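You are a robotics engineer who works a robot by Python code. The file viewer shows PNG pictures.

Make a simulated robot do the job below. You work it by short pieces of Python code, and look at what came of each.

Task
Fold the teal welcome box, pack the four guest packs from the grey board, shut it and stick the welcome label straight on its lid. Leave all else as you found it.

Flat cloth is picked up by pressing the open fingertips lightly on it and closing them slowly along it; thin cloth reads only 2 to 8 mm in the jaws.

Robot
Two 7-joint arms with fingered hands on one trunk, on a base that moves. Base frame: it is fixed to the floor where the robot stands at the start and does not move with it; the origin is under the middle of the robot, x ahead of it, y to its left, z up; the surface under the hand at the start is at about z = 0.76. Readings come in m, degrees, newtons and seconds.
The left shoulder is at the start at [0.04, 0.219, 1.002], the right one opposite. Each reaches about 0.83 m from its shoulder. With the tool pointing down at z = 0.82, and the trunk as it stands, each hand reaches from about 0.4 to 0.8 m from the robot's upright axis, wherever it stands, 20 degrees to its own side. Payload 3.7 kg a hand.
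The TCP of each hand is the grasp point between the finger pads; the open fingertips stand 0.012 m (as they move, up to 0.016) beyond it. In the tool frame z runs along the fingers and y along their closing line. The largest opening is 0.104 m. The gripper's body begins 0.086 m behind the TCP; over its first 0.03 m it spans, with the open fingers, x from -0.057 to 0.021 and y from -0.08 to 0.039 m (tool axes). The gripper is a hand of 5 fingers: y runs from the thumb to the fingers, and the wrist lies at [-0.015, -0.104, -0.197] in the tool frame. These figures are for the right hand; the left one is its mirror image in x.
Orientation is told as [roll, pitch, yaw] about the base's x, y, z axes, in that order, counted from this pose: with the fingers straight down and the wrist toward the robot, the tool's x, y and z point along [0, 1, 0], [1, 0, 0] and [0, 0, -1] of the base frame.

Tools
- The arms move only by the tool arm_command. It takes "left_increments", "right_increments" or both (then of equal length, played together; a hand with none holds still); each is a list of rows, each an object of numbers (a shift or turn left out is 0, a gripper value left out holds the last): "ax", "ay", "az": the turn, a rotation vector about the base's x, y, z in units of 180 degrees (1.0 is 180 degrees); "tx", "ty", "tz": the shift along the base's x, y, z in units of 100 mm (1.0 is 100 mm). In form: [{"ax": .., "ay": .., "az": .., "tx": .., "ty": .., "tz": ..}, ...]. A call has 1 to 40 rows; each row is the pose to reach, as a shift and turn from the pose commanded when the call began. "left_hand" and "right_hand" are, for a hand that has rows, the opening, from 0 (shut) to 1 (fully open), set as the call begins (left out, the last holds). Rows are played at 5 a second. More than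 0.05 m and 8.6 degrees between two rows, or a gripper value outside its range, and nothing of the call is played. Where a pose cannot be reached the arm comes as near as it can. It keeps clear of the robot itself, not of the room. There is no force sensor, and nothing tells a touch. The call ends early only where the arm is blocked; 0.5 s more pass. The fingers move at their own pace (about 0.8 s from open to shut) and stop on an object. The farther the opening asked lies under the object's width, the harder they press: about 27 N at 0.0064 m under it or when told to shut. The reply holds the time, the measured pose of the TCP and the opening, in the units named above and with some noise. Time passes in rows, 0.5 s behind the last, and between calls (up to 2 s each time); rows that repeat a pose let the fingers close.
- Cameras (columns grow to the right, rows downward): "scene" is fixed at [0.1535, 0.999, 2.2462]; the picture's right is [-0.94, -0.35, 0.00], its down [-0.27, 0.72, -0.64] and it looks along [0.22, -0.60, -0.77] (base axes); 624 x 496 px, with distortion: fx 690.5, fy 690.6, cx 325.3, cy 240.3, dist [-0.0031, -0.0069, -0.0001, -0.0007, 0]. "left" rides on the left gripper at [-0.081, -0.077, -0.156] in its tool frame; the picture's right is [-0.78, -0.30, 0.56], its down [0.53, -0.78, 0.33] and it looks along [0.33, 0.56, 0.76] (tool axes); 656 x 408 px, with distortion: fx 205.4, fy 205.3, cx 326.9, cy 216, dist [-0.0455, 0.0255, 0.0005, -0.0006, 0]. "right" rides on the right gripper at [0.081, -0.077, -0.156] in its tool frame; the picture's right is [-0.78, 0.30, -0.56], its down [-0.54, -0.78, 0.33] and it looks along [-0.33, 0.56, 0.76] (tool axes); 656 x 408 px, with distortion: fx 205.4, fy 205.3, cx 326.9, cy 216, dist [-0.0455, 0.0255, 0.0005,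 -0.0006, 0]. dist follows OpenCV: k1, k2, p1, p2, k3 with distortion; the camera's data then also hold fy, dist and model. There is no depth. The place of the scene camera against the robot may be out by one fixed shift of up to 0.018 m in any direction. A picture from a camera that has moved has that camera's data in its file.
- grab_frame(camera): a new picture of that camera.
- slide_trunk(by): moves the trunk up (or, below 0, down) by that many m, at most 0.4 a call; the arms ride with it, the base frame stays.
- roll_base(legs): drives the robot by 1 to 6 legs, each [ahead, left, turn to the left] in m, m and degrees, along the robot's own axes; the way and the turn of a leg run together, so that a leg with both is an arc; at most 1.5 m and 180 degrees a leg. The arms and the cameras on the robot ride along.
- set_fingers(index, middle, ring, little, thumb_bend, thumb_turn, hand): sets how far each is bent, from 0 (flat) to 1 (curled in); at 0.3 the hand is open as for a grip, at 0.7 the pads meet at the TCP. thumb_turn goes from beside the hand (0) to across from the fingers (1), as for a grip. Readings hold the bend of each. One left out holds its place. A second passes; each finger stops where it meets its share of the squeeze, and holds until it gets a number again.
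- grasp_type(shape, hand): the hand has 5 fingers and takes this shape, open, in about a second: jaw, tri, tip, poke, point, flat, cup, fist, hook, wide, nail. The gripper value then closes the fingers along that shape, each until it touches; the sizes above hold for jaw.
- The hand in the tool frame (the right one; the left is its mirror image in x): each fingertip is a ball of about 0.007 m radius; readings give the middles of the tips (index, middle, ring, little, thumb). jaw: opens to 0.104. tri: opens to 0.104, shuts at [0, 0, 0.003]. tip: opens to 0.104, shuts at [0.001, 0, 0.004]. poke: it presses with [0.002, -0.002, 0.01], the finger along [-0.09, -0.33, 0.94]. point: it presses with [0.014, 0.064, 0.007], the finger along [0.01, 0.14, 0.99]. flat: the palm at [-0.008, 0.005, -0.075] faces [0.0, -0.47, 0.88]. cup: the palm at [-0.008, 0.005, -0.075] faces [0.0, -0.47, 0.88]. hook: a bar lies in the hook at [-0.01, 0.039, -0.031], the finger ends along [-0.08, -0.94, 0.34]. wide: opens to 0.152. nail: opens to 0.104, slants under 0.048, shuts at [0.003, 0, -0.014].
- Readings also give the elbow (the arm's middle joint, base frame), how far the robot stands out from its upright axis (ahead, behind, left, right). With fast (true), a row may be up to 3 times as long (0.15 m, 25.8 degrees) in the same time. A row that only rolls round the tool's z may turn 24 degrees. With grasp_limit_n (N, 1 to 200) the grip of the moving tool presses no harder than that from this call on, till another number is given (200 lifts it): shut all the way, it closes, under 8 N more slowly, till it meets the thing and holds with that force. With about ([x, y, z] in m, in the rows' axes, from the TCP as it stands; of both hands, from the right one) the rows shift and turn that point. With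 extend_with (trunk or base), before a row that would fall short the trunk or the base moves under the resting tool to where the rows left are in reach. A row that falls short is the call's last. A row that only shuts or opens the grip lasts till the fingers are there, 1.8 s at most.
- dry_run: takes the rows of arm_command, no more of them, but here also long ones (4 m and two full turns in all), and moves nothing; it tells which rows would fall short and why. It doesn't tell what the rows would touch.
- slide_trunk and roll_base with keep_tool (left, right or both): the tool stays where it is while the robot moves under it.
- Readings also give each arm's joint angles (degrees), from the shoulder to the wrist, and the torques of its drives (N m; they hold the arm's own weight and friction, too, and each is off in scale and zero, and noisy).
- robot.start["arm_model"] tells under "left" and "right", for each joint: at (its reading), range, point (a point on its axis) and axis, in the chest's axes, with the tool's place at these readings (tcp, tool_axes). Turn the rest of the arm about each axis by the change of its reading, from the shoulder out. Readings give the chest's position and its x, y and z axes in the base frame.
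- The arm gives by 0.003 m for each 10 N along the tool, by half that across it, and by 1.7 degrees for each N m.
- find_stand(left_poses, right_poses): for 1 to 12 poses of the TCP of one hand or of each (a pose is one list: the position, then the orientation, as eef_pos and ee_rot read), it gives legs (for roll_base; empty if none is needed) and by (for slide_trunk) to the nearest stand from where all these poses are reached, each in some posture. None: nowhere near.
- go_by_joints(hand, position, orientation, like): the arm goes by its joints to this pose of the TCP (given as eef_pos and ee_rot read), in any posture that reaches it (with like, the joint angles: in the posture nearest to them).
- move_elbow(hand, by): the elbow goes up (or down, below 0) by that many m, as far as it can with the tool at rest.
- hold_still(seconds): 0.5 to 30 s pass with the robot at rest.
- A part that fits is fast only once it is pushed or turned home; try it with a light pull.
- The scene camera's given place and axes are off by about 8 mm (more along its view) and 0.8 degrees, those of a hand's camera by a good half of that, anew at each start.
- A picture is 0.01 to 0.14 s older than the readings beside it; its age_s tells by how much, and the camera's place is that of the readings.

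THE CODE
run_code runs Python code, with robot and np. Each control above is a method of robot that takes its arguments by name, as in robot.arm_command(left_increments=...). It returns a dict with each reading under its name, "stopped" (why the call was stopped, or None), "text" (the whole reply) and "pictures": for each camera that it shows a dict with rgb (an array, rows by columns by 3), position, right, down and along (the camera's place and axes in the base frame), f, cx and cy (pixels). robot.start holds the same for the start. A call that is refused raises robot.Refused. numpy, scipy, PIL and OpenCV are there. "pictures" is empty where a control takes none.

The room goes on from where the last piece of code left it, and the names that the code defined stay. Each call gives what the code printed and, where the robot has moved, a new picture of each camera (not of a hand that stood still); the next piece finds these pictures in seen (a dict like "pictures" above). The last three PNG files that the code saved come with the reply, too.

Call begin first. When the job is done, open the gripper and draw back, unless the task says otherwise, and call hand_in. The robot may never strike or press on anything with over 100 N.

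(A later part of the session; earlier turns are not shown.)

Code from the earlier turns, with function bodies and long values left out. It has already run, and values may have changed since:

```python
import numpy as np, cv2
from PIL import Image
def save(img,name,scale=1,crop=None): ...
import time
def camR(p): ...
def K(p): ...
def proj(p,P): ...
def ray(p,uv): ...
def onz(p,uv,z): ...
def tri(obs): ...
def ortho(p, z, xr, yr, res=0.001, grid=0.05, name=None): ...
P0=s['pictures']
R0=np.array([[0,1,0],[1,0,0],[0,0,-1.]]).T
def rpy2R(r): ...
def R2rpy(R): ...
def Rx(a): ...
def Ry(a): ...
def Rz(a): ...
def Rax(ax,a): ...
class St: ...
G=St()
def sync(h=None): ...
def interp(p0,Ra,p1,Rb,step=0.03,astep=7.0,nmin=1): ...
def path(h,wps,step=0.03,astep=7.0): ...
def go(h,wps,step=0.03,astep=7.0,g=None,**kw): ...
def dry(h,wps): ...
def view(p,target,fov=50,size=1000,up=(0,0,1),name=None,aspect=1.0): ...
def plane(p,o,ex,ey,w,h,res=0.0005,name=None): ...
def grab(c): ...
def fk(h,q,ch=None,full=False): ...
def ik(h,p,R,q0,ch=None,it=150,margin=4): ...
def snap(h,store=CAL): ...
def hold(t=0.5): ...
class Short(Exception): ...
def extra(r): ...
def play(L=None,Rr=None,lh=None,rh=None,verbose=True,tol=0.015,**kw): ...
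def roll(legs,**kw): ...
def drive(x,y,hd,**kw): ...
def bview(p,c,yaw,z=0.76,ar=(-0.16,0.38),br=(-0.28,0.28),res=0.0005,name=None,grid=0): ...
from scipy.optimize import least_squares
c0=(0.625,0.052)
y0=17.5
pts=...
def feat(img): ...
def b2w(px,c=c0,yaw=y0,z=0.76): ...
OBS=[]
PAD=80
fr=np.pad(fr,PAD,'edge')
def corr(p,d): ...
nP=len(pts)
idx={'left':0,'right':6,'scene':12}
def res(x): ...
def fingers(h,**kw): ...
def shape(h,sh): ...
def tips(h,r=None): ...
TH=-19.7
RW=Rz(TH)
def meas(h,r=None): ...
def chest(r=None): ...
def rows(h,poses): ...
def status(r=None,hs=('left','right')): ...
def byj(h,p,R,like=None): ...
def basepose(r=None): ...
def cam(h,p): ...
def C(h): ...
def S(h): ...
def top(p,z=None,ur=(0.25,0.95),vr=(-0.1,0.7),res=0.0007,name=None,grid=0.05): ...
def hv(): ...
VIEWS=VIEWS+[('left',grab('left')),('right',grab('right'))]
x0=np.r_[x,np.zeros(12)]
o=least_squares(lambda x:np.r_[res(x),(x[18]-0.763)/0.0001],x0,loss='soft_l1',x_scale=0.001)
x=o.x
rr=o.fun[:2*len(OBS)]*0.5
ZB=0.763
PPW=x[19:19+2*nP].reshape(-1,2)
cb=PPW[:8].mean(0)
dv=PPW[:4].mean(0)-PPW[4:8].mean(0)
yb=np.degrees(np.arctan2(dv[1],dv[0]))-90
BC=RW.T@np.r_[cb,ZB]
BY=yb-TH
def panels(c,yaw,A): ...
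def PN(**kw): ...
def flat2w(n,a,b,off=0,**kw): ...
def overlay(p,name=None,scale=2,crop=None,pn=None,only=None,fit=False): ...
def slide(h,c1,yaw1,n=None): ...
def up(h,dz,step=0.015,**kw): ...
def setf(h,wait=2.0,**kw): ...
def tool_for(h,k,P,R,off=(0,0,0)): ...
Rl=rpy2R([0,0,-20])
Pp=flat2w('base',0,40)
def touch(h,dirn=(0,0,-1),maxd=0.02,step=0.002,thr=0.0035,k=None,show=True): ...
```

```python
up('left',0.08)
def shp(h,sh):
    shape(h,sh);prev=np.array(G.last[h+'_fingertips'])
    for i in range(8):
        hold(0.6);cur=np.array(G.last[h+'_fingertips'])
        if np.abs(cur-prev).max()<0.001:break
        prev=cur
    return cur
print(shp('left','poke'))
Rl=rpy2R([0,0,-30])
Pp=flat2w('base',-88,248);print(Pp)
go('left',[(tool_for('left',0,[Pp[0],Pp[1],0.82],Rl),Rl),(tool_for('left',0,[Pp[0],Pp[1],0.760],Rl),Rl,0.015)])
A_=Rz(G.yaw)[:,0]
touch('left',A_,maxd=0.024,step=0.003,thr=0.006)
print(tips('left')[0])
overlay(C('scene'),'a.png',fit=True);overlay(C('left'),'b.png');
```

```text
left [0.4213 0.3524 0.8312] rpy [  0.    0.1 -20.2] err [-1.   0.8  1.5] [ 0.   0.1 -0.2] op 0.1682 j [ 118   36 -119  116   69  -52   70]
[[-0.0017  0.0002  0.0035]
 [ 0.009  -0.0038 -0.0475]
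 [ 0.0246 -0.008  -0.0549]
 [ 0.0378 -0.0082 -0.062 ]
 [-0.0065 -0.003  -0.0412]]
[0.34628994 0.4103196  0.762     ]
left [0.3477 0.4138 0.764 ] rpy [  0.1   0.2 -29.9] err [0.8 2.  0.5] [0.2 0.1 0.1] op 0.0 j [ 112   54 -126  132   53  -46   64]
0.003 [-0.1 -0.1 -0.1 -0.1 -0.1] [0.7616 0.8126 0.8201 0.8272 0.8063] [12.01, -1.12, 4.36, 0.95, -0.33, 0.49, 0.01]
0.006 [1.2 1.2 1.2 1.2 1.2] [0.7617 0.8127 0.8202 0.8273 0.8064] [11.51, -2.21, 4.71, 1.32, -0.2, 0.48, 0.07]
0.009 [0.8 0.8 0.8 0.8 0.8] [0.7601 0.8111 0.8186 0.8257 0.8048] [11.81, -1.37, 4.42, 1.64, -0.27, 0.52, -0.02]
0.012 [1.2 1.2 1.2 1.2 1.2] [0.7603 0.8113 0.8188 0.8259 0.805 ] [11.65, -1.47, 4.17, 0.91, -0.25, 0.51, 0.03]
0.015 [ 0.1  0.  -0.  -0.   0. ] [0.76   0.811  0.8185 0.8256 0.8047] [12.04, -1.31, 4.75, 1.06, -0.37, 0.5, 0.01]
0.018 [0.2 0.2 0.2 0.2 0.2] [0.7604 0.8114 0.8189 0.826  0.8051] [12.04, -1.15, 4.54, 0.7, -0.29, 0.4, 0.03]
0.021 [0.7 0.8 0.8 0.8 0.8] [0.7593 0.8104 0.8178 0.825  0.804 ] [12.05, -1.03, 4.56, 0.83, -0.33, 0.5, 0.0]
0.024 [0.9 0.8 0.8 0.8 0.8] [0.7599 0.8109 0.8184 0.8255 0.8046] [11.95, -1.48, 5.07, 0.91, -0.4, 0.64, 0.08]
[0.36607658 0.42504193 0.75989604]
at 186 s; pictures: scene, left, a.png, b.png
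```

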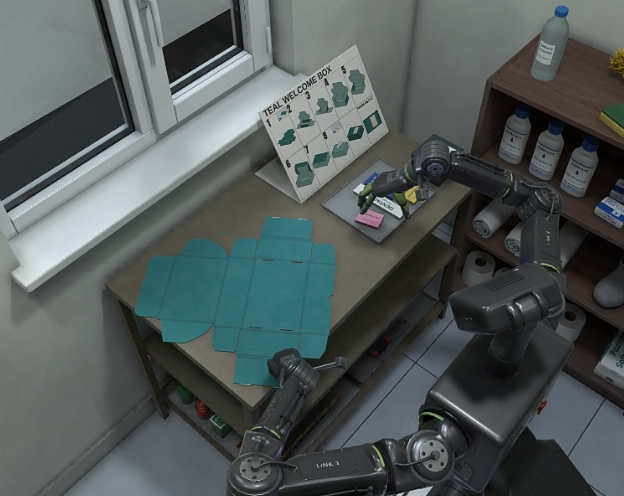

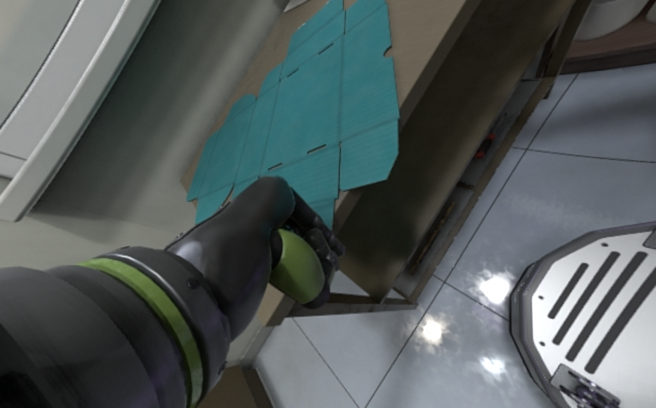

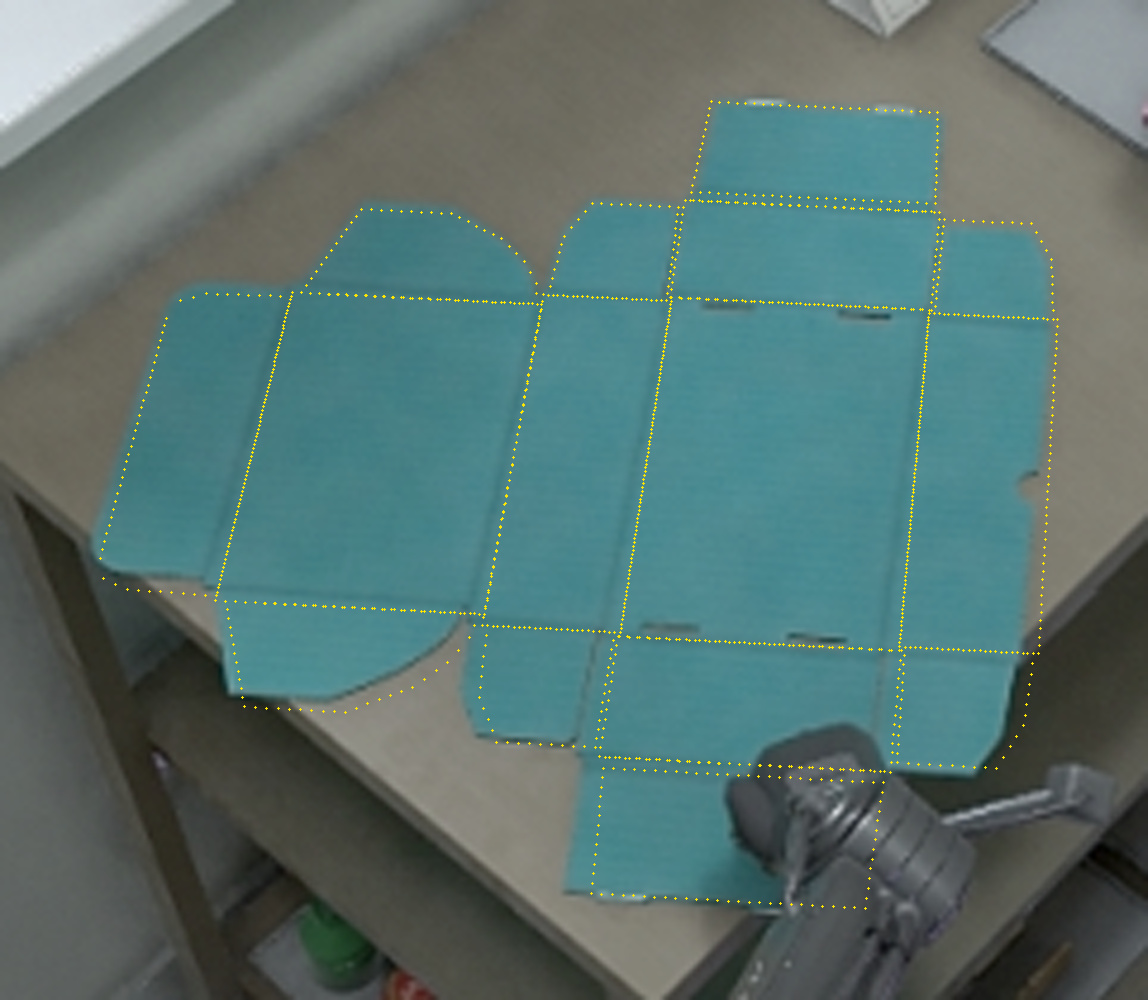

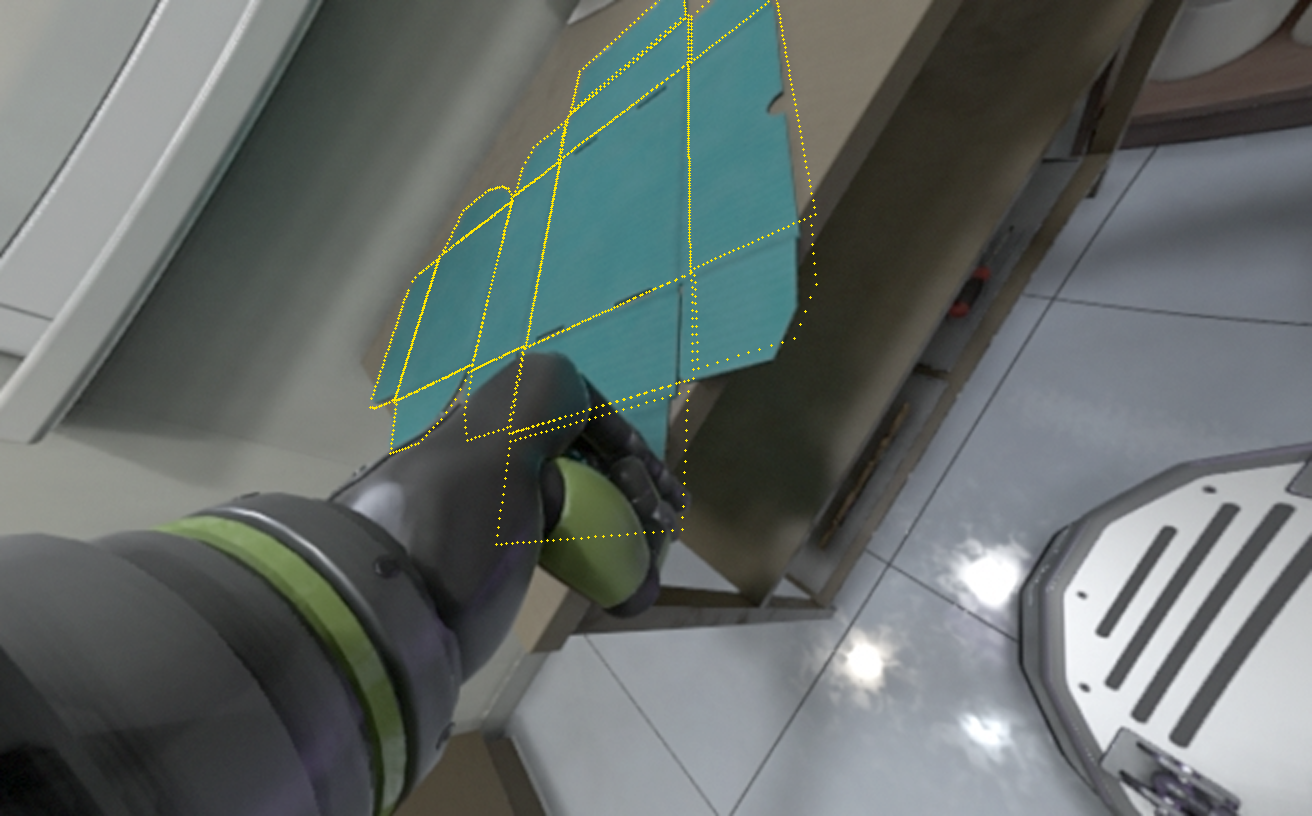

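```python
from scipy.optimize import minimize
def tealp(rgb):
    f=rgb.astype(np.float32);t=(np.minimum(f[...,1],f[...,2]*1.08)-f[...,0])/(f.sum(2)/3+12)
    return np.clip((t+0.02)/0.5,0,1)
def render(p,pn,crop,ss=3):
    x0,y0_,x1,y1=crop;m=np.zeros(((y1-y0_)*ss,(x1-x0)*ss),np.uint8)
    for k,(poly,F) in pn.items():
        P=np.vstack([poly[i]+(poly[(i+1)%len(poly)]-poly[i])*np.array([0,.25,.5,.75])[:,None] for i in range(len(poly))])
        uv=np.clip((proj(p,P)-[x0,y0_]+0.5)*ss-0.5,-9000,9000)
        cv2.fillPoly(m,[np.round(uv*16).astype(np.int32)],255,cv2.LINE_8,4)
    return cv2.resize(m,(x1-x0,y1-y0_),interpolation=cv2.INTER_AREA).astype(np.float32)/255
def fit(cams,keys=(),pose=True,apply=True,big=1.0):
    data=[]
    for p in cams:
        uv=proj(p,np.vstack([v[0] for v in PN().values()]));H,W_=p['rgb'].shape[:2]
        crop=(int(max(0,uv[:,0].min()-40)),int(max(0,uv[:,1].min()-40)),int(min(W_,uv[:,0].max()+40)),int(min(H,uv[:,1].max()+40)))
        t=tealp(p['rgb'])[crop[1]:crop[3],crop[0]:crop[2]]
        w=np.ones_like(t)
        if 'occ' in p: w=1-p['occ'][crop[1]:crop[3],crop[0]:crop[2]]
        data.append((p,crop,t,w))
    def unpack(x):
        A=dict(G.A);o=3 if pose else 0
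        for i,k in enumerate(keys):A[k]=G.A.get(k,0)+x[o+i]*2
        return (G.c+x[:2]*0.002,G.yaw+x[2]*0.7,A) if pose else (G.c,G.yaw,A)
    def cost(x):
        pn=panels(*unpack(x));return sum((w*(render(p,pn,crop,2)*(0.85-2*t))).sum() for p,crop,t,w in data)
    n=len(keys)+(3 if pose else 0);x=np.zeros(n)
    for sc_ in (4*big,1.0):
        x=minimize(cost,x,method='Nelder-Mead',options=dict(initial_simplex=np.vstack([x,x+np.eye(n)*sc_]),xatol=0.08,fatol=0.5,maxfev=120*n)).x
    c,yw,A=unpack(x);print('fit',np.round(c,4),round(yw,1),{k:round(A[k],1) for k in keys})
    if apply:G.c,G.yaw,G.A=c,yw,A
t0=time.time();fit([S('scene')]);print(time.time()-t0)
go('left',[(G.cmd['left'][0]-0.012*A_,None)]);up('left',0.12)
go('left',[((0.42,0.56,0.92),rpy2R([0,0,-40]))])
up('right',0.04)
drive(0.02,0.29,0);print(basepose())
shp('right','poke')
Rr_=rpy2R([0,0,20]);Pp=flat2w('base',92,-197);print(Pp)
dry('right',[(tool_for('right',0,[Pp[0],Pp[1],0.85],Rr_),Rr_),(tool_for('right',0,[Pp[0],Pp[1],0.77],Rr_),Rr_)])
go('right',[((0.55,0.12,0.93),Rr_),(tool_for('right',0,[Pp[0],Pp[1],0.85],Rr_),Rr_),(tool_for('right',0,[Pp[0],Pp[1],0.776],Rr_),Rr_,0.015)])
touch('right',step=0.0015,thr=0.002)
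overlay(C('scene'),'a.png',fit=True);
```

```text
fit [0.5695 0.2708] 35.3 {}
0.5337076187133789
left [0.3577 0.4209 0.7639] rpy [  0.2   0.2 -29.8] err [1.2 1.8 0.4] [0.3 0.1 0.2] op 0.0 j [ 112   55 -124  130   55  -46   61]
left [0.3554 0.4202 0.882 ] rpy [  0.2   0.2 -29.8] err [-1.2  1.  -1.5] [0.3 0.1 0.2] op 0.0 j [ 128   56 -117  129   83  -54   46]
left [0.4197 0.5611 0.9166] rpy [ -0.1   0.2 -40. ] err [-0.3  1.1 -3.4] [0.1 0.2 0. ] op 0.0 j [ 125   69 -113  103  110  -61   -9]
right [ 0.4502 -0.0213  0.9623] rpy [-0.3  0.  29.7] err [ 0.2 -1.3  2.3] [-0.3 -0.1 -0.3] op 0.1031 j [ 91  62 -61  97  90 -82   6]
None [] [0.1188, 0.2642, -19.6]
[0.02278613 0.28878343 0.1       ]
[0.75839078 0.16307481 0.762     ]
every row is in reach
right fingertips at the last pose, as now bent (base frame): [[0.769, -0.1, 0.77], [0.767, -0.111, 0.82], [0.763, -0.127, 0.828], [0.761, -0.139, 0.835], [0.767, -0.096, 0.814]]
right [0.7586 0.1626 0.7789] rpy [-0.3  0.1 19.9] err [-2.2  0.7 -0.2] [-0.3 -0.  -0.1] op 0.0 j [ 84   5 -66  20  70 -55  -8]
0.0015 [0.7 0.7 0.7 0.7 0.7] [0.7746 0.8246 0.8324 0.84   0.8188] [19.58, -0.11, 2.27, 4.19, 0.18, 0.74, -0.02]
0.003 [0.3 0.3 0.3 0.3 0.3] [0.7727 0.8227 0.8305 0.8381 0.8169] [18.92, -0.27, 1.98, 4.05, 0.05, 0.67, 0.04]
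0.0045 [0.7 0.7 0.7 0.7 0.7] [0.7716 0.8216 0.8294 0.837  0.8158] [19.46, -0.97, 2.54, 3.83, 0.27, 0.84, -0.09]
0.006 [-0.1 -0.1 -0.1 -0.1 -0.1] [0.7693 0.8193 0.8271 0.8347 0.8135] [19.55, -1.07, 2.33, 3.76, 0.26, 0.85, -0.04]
0.0075 [0.7 0.7 0.7 0.7 0.7] [0.7686 0.8186 0.8264 0.834  0.8128] [19.09, -1.09, 2.09, 3.75, 0.2, 0.84, -0.04]
0.009 [1.6 1.6 1.6 1.6 1.6] [0.768  0.818  0.8258 0.8334 0.8122] [19.15, -0.73, 2.06, 3.48, 0.16, 0.59, -0.09]
0.0105 [3.5 3.2 3.1 3.1 3.2] [0.7684 0.8181 0.8259 0.8334 0.8123] [15.95, -1.1, 1.28, 3.63, 0.21, 0.14, 0.01]
at 206 s; pictures: scene, right, left, a.png
```

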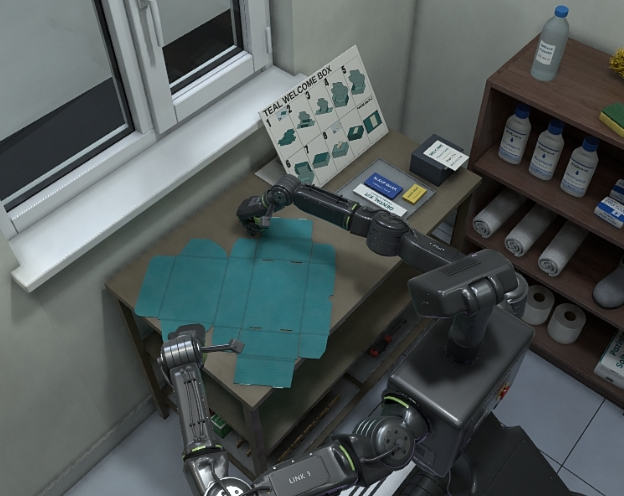

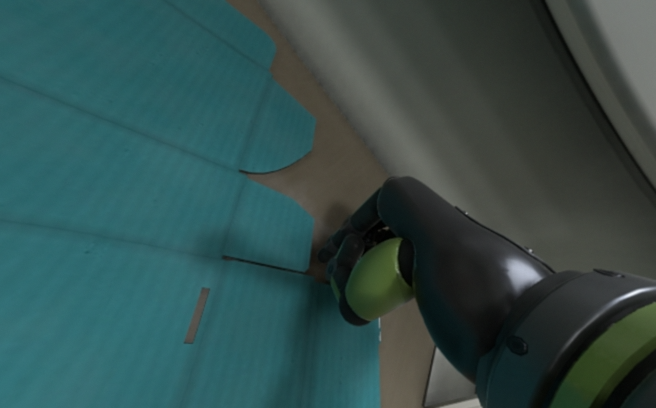

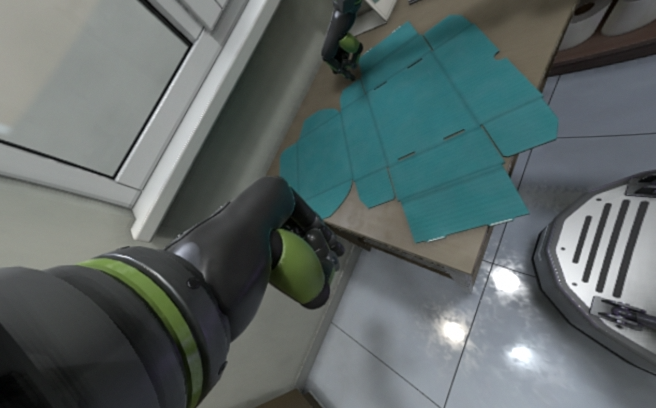

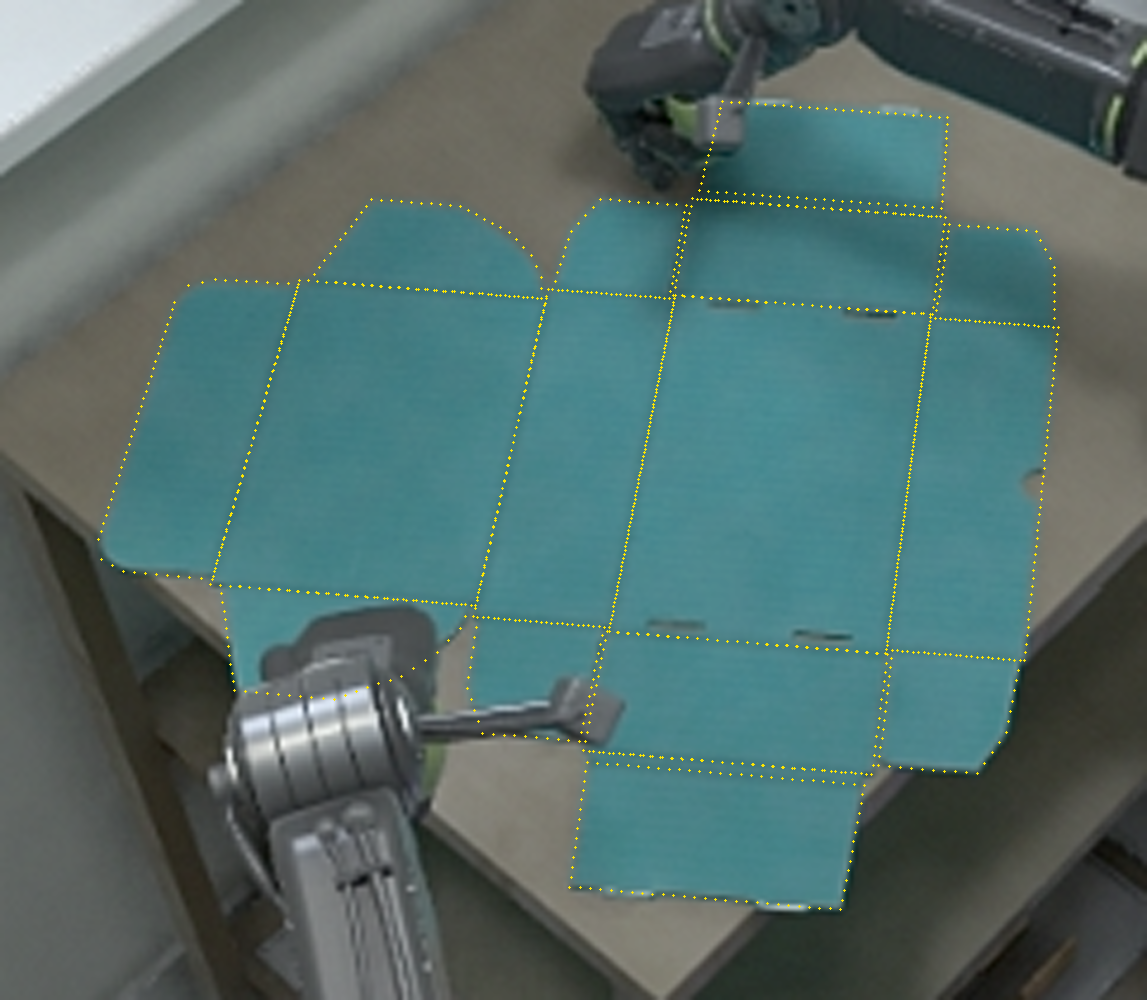

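```python
def inbox(P): 
    P=np.atleast_2d(P);return np.round(((P-np.r_[G.c,ZB])@Rz(G.yaw))*1000,1)
def simpush(c,yaw,fp,d,ab=(0.081,-0.189),rho=0.15,n=30):
    c=np.array(c,float)
    for i in range(n):
        Rm=Rz(yaw)[:2,:2];com=c+Rm@[0.0747,0];r=Rm@(np.array(ab)-[0.0747,0]);rp=np.array([-r[1],r[0]])
        F=np.linalg.solve(np.eye(2)+np.outer(rp,rp)/rho**2,np.array(d)/n);w=rp@F/rho**2
        com=com+F;yaw+=np.degrees(w);c=com-Rz(yaw)[:2,:2]@[0.0747,0]
    return c,yaw
def push(d,eng=0):
    d=np.array(d,float)
    go('right',[(G.cmd['right'][0]+np.r_[d,0],None)],step=0.006)
    G.c,G.yaw=simpush(G.c,G.yaw,None,d*(1-eng/np.linalg.norm(d)));print('pred',G.c,G.yaw)
    fit([C('scene')]);print('finger',inbox(tips('right')[0]))
push((-0.012,0.0),0.012)
push((-0.07,0.012))
overlay(C('scene'),'a.png',fit=True);
```

```text
right [0.7474 0.1642 0.7724] rpy [-0.3 -0.3 19.9] err [-1.3  2.3  3.8] [-0.2 -0.4 -0.1] op 0.0 j [ 82  11 -71  33  70 -55   0]
pred [0.56954473 0.2708253 ] 35.259264653054366
fit [0.5694 0.2704] 35.4 {}
finger [[  87.6 -188.9    5.2]]
right [0.6776 0.1746 0.7702] rpy [-0.3 -0.1 19.9] err [-1.1  0.7  1.6] [-0.2 -0.2 -0.1] op 0.0 j [ 79  26 -76  68  63 -60  24]
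pred [0.51997172 0.31060293] 25.64682313923207
fit [0.5171 0.3048] 27.3 {}
finger [[  82.9 -187.1    4.1]]
at 210 s; pictures: scene, right, a.png
```

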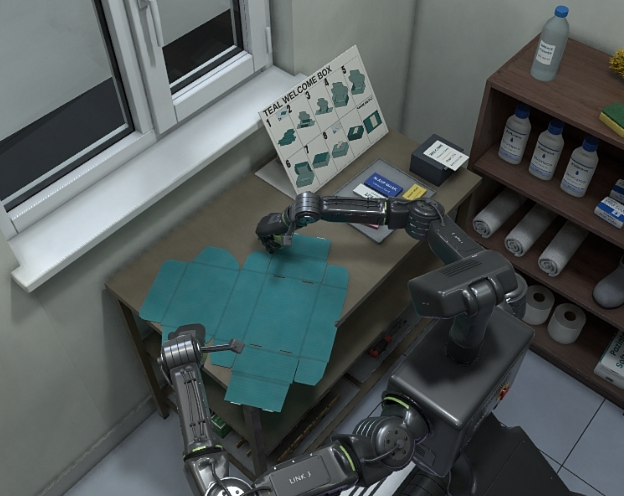

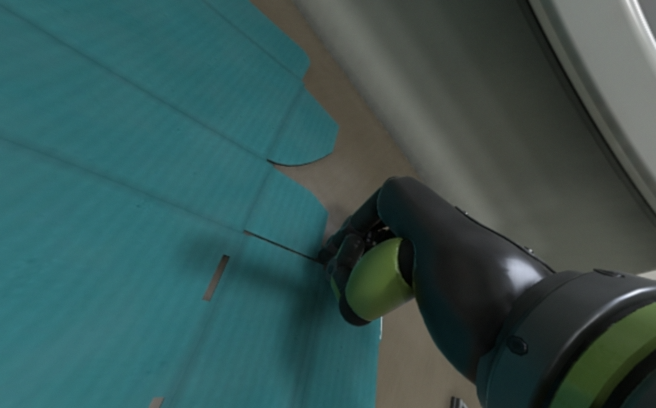

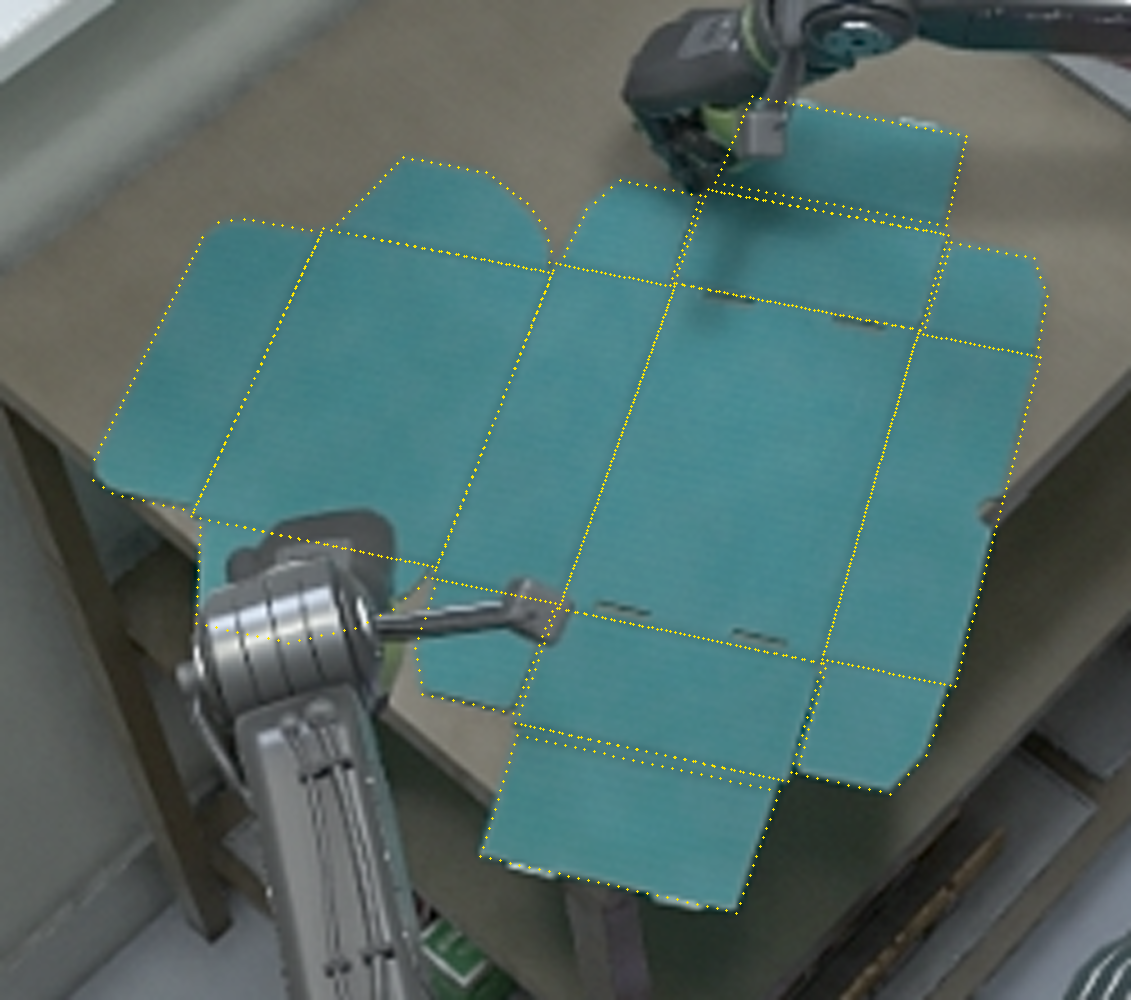

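```python
push((-0.07,0.0))
push((-0.05,0.0))
overlay(C('scene'),'a.png',fit=True);
```

```text
right [0.6074 0.1753 0.7701] rpy [-0.3 -0.3 19.9] err [-1.4  1.4  1.5] [-0.2 -0.4 -0.1] op 0.0 j [ 76  35 -76  90  57 -65  37]
pred [0.47743205 0.33489512] 15.365046001981332
fit [0.4779 0.3312] 17.8 {}
finger [[  75.1 -185.9    4. ]]
right [0.5574 0.1751 0.7709] rpy [-0.3 -0.3 20. ] err [-1.3  1.2  2.3] [-0.2 -0.4 -0. ] op 0.0 j [ 74  41 -76 103  54 -68  44]
pred [0.4536917 0.350426 ] 8.842891383611642
fit [0.4543 0.3476] 9.5 {}
finger [[  73.5 -185.     5. ]]
at 215 s; pictures: scene, right, a.png
```

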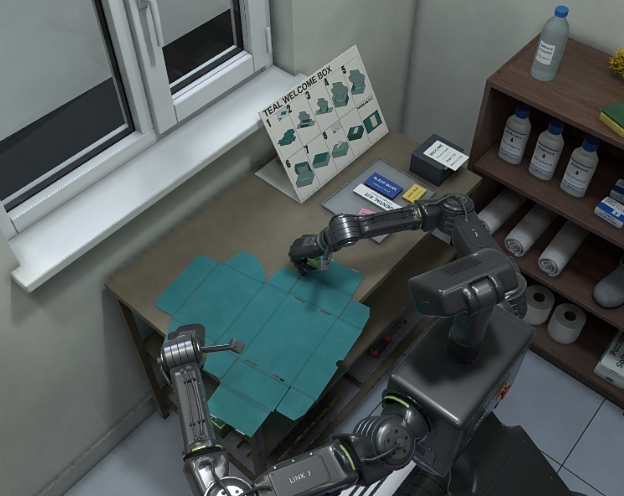

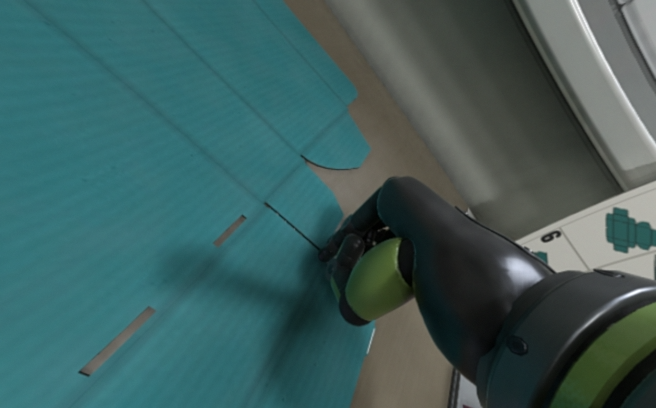

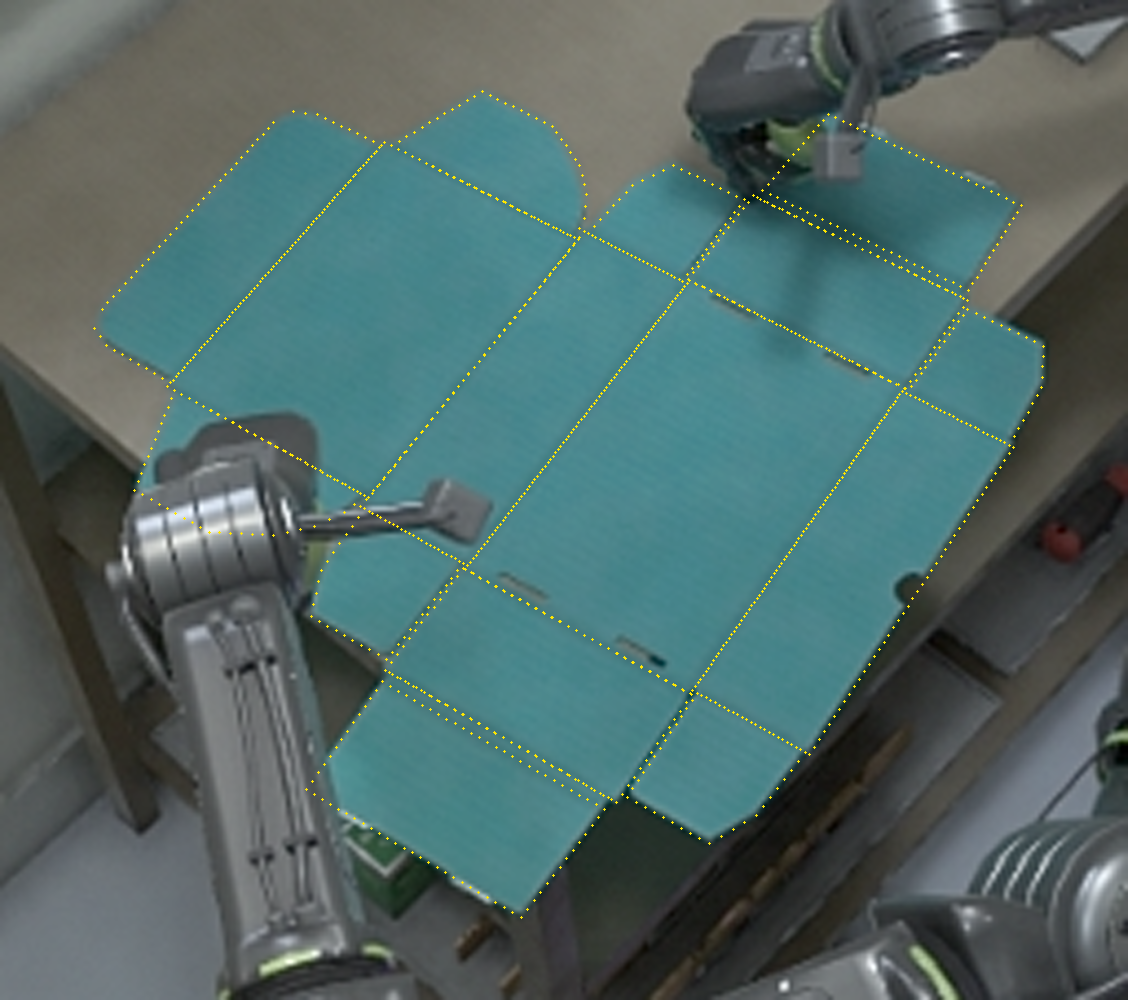

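```python
go('right',[(G.cmd['right'][0]+[0.008,-0.003,0],None)],step=0.004)
push((-0.043,0.023),0.008)
push((-0.004,0.025))
overlay(C('scene'),'a.png',fit=True);
```

```text
right [0.5631 0.1721 0.7706] rpy [-0.1  0.  20.1] err [-3.6  1.2  2. ] [-0.1 -0.   0.1] op 0.0 j [ 74  40 -76 102  54 -68  43]
right [0.5214 0.1951 0.7696] rpy [-0.2  0.1 20.1] err [-2.4  1.2  1. ] [-0.2  0.   0.1] op 0.0 j [ 74  40 -78 111  51 -72  52]
pred [0.43731921 0.37767717] 3.432410895424378
fit [0.4329 0.3783] 1.8 {}
finger [[  77.8 -184.2    5.4]]
right [0.517  0.2203 0.7701] rpy [-0.2  0.2 20.1] err [-2.7  1.4  1.5] [-0.3  0.1  0.1] op 0.0 j [ 74  36 -78 111  49 -74  55]
pred [0.43037461 0.40396288] 1.377674755239529
fit [0.4299 0.4022] 1.2 {}
finger [[  75.4 -182.9    7.4]]
at 220 s; pictures: scene, right, a.png
```

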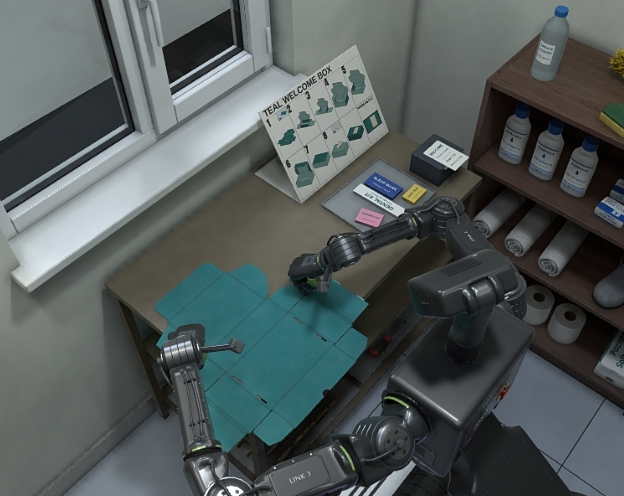

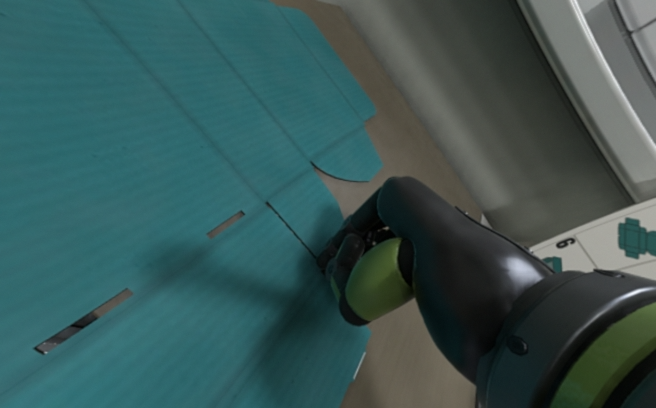

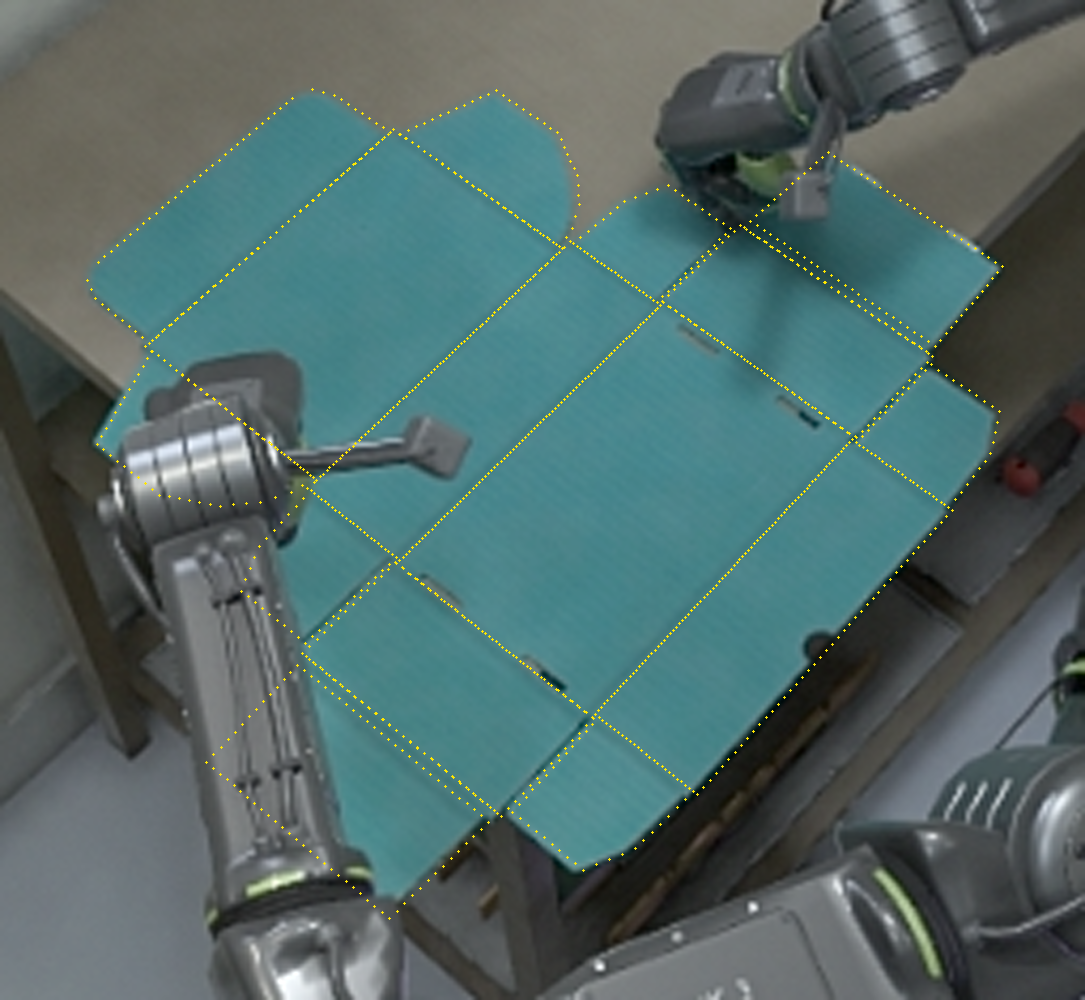

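```python
go('right',[(G.cmd['right'][0]+[0.004,-0.004,0.004],None)],step=0.004);up('right',0.11)
MCP=np.array([[7,24,-72],[-10,26,-72],[-27,24,-72],[-42,16,-76]])/1000
def seg(a,b,r0,r1=None,ds=0.008):
    r1=r0 if r1 is None else r1;n=max(2,int(np.linalg.norm(np.array(b)-a)/ds)+1);t=np.linspace(0,1,n)[:,None]
    return np.c_[np.array(a)*(1-t)+np.array(b)*t,r0*(1-t)+r1*t]
def two(m,t,l1,l2,out):
    d=t-m;D=np.linalg.norm(d);e=d/D
    if D>=l1+l2: return m+d*l1/(l1+l2)
    x=(D*D+l1*l1-l2*l2)/(2*D);hh=np.sqrt(max(0,l1*l1-x*x));o=out-e*(out@e);o/=np.linalg.norm(o)
    return m+e*x+o*hh
def handsph(h,ft=None):
    ft=np.array(G.last[h+'_fingertips'] if ft is None else ft,float).copy()
    if h=='left': ft[:,0]*=-1
    Sg=[];N=[]
    def add(n,a): Sg.append(a);N.extend([n]*len(a))
    for i,n in enumerate(('index','middle','ring','little')):
        m=MCP[i];t=ft[i];d=t-m;out=np.array([0,d[2],-d[1]]);l1,l2=(0.044,0.042) if i<3 else (0.038,0.036)
        D=np.linalg.norm(d);l2=l2 if D>0.06 else l2-(0.06-D)*0.2
        k=two(m,t,l1,l2,out);add(n,seg(m,k,0.0095,0.009));add(n,seg(k,t,0.009,0.0075)[:-1]);add(n+'tip',np.array([np.r_[t,0.0075]]))
    m=np.array([0.008,-0.028,-0.098]);t=ft[4];d=t-m;k=two(m,t,0.06,0.05,np.array([0.25,-1,0.1]));add('thumb',seg(m,k,0.016,0.011));add('thumb',seg(k,t,0.011,0.0085)[:-1]);add('thumbtip',np.array([np.r_[t,0.008]]))
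    for x_ in(0.005,-0.017,-0.039): add('palm',seg(np.array([x_,0.02,-0.082]),[x_*0.6-0.006,-0.05,-0.128],0.017,0.024,0.012))
    add('wrist',seg(np.array([-0.015,-0.06,-0.138]),[-0.015,-0.104,-0.197],0.032,0.045,0.015))
    add('cam',seg(np.array([0.086,-0.085,-0.167]),[0.086,-0.085,-0.168],0.022));add('cam',seg(np.array([0.086,-0.085,-0.167]),[0.02,-0.104,-0.197],0.008))
    Sg=np.vstack(Sg)
    if h=='left': Sg[:,0]*=-1
    return Sg,np.array(N)
def handw(h,pose=None,ft=None):
    p,R=pose or meas(h);Sg,N=handsph(h,ft);return np.c_[Sg[:,:3]@R.T+p,Sg[:,3]],N
def armsph(h,q=None):
    P,R,pts,_=fk(h,G.last[h+'_joint angles'] if q is None else q,full=True)
    return np.vstack([seg(pts[1],pts[3],0.05,0.05,0.03),seg(pts[3],pts[4],0.058,0.042,0.03),seg(pts[4],pts[5],0.04,0.04,0.03),seg(pts[5],pts[6],0.045,0.04,0.03)])
def polydist(X,poly):
    n=np.cross(poly[1]-poly[0],poly[2]-poly[1]);n/=np.linalg.norm(n);dn=(X-poly[0])@n;ins=np.ones(len(X),bool);best=np.full(len(X),9.)
    for i in range(len(poly)):
        a=poly[i];e=poly[(i+1)%len(poly)]-a;t=np.clip((X-a)@e/(e@e),0,1);best=np.minimum(best,np.linalg.norm(X-a-t[:,None]*e,axis=1));ins&=(np.cross(e,X-a)@n)>=0
    return np.where(ins,np.abs(dn),best)
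def boxdist(X,lo,hi): return np.linalg.norm(np.maximum(0,np.maximum(np.array(lo)-X,X-np.array(hi))),axis=1)
OBST={'table':((0.391,-0.45,0.66),(0.941,0.55,0.76)),'card':((0.737,-0.45,0.76),(0.93,-0.005,1.04)),'disp':((0.44,-0.46,0.76),(0.60,-0.33,0.83)),'shelf':((-0.6,-0.9,0),(0.47,-0.52,1.05)),'wall':((0.90,-1,0.85),(1.2,1.5,2))}
def clear(h,pose=None,ft=None,pn=None,lim=0.006,other=None,q=None):
    Sg,N=handw(h,pose,ft);pn=pn or PN();out={}
    if q is not None:
        Aa=armsph(h,q);Sg=np.vstack([Sg,Aa]);N=np.r_[N,['arm']*len(Aa)]
    ds={k:polydist(Sg[:,:3],v[0])-Sg[:,3]-0.0012 for k,v in pn.items()}
    ds.update({k:boxdist(Sg[:,:3],*v)-Sg[:,3] for k,v in OBST.items()})
    if other is not None: ds['OTHER']=(np.linalg.norm(Sg[:,None,:3]-other[None,:,:3],axis=2)-other[None,:,3]).min(1)-Sg[:,3]
    for k,d in ds.items():
        for n in set(N[d<(lim if k!='OTHER' else 0.02)]): out[k+':'+n]=int(round(d[N==n].min()*1000))
    return out
def occ(p):
    m=np.zeros(p['rgb'].shape[:2],np.uint8)
    for h in('left','right'):
        Sg=np.vstack([handw(h)[0],armsph(h)]);dz=(Sg[:,:3]-p['position'])@p['along'];uv=proj(p,Sg[:,:3]);dist=np.linalg.norm(Sg[:,:3]-p['position'],axis=1)
        for (a,b),z,r,dd in zip(uv,dz,Sg[:,3],dist):
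            if z>0.03 and dd>r+0.02 and z>0.45*dd: cv2.circle(m,(int(a),int(b)),int(1.15*r*p['f']/z+2),1,-1)
    return m.astype(np.float32)
def C(h):
    p=cam(h,grab(h));p['occ']=occ(p);return p
def finger_R(h,el,yaw,roll=0):
    # straight index pointing el degrees below the horizontal, toward heading yaw; roll about the finger
    R=Rz(yaw)@Ry(el-31)@R0;d=Rz(yaw)@Ry(el)@np.array([1.,0,0]);return Rax(d,roll)@R
go('left',[((0.42,0.56,0.94),None)])
drive(-0.10,0.40,0);print(basepose());status()
print(shp('right','jaw'));print(setf('left',index=0,middle=1,ring=1,little=1,thumb_bend=1,thumb_turn=0.9))
p=C('scene');fit([p]);im=p['rgb'].copy();im[...,0]=np.clip(im[...,0]+p['occ']*70,0,255);save(im,'a.png',2)
```

```text
right [0.5217 0.216  0.7718] rpy [-0.2  0.2 20.1] err [-2.   1.1 -0.8] [-0.3  0.1  0.1] op 0.0 j [ 75  37 -78 110  50 -74  54]
right [0.5211 0.2171 0.8813] rpy [-0.2  0.1 20.1] err [-2.6  2.2 -1.3] [-0.2  0.   0.1] op 0.0 j [ 86  35 -71 109  63 -84  50]
left [0.4185 0.5576 0.9413] rpy [ -0.    0.2 -40.1] err [-1.5 -2.4  1.3] [-0.1 -0.2 -0.2] op 0.0 j [ 131   77 -108  119  107  -68    3]
None [] [0.0368, 0.4119, -19.6]
[-0.10420342  0.40019682  0.1       ]
left [0.297  0.6691 0.9413] rpy [ -0.    0.1 -40.2] err [0. 0. 0.] [0. 0. 0.] op 0.0 j [ 131   77 -108  119  107  -68    3]
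right [0.4    0.3266 0.882 ] rpy [-0.2  0.1 20. ] err [0. 0. 0.] [0. 0. 0.] op 0.0 j [ 86  35 -71 108  63 -84  50]
[[ 0.0057  0.0564  0.0022]
 [-0.0114  0.0587  0.0036]
 [-0.0282  0.0594  0.    ]
 [-0.0418  0.054  -0.0179]
 [-0.0002 -0.0599  0.0014]]
[[-0.0113  0.0963 -0.0245]
 [ 0.0091 -0.0073 -0.0574]
 [ 0.0248 -0.0091 -0.0634]
 [ 0.0368 -0.0103 -0.0668]
 [-0.0154  0.0362 -0.0336]]
fit [0.4297 0.4069] 0.4 {}
at 234 s; pictures: scene, right, left, a.png
```

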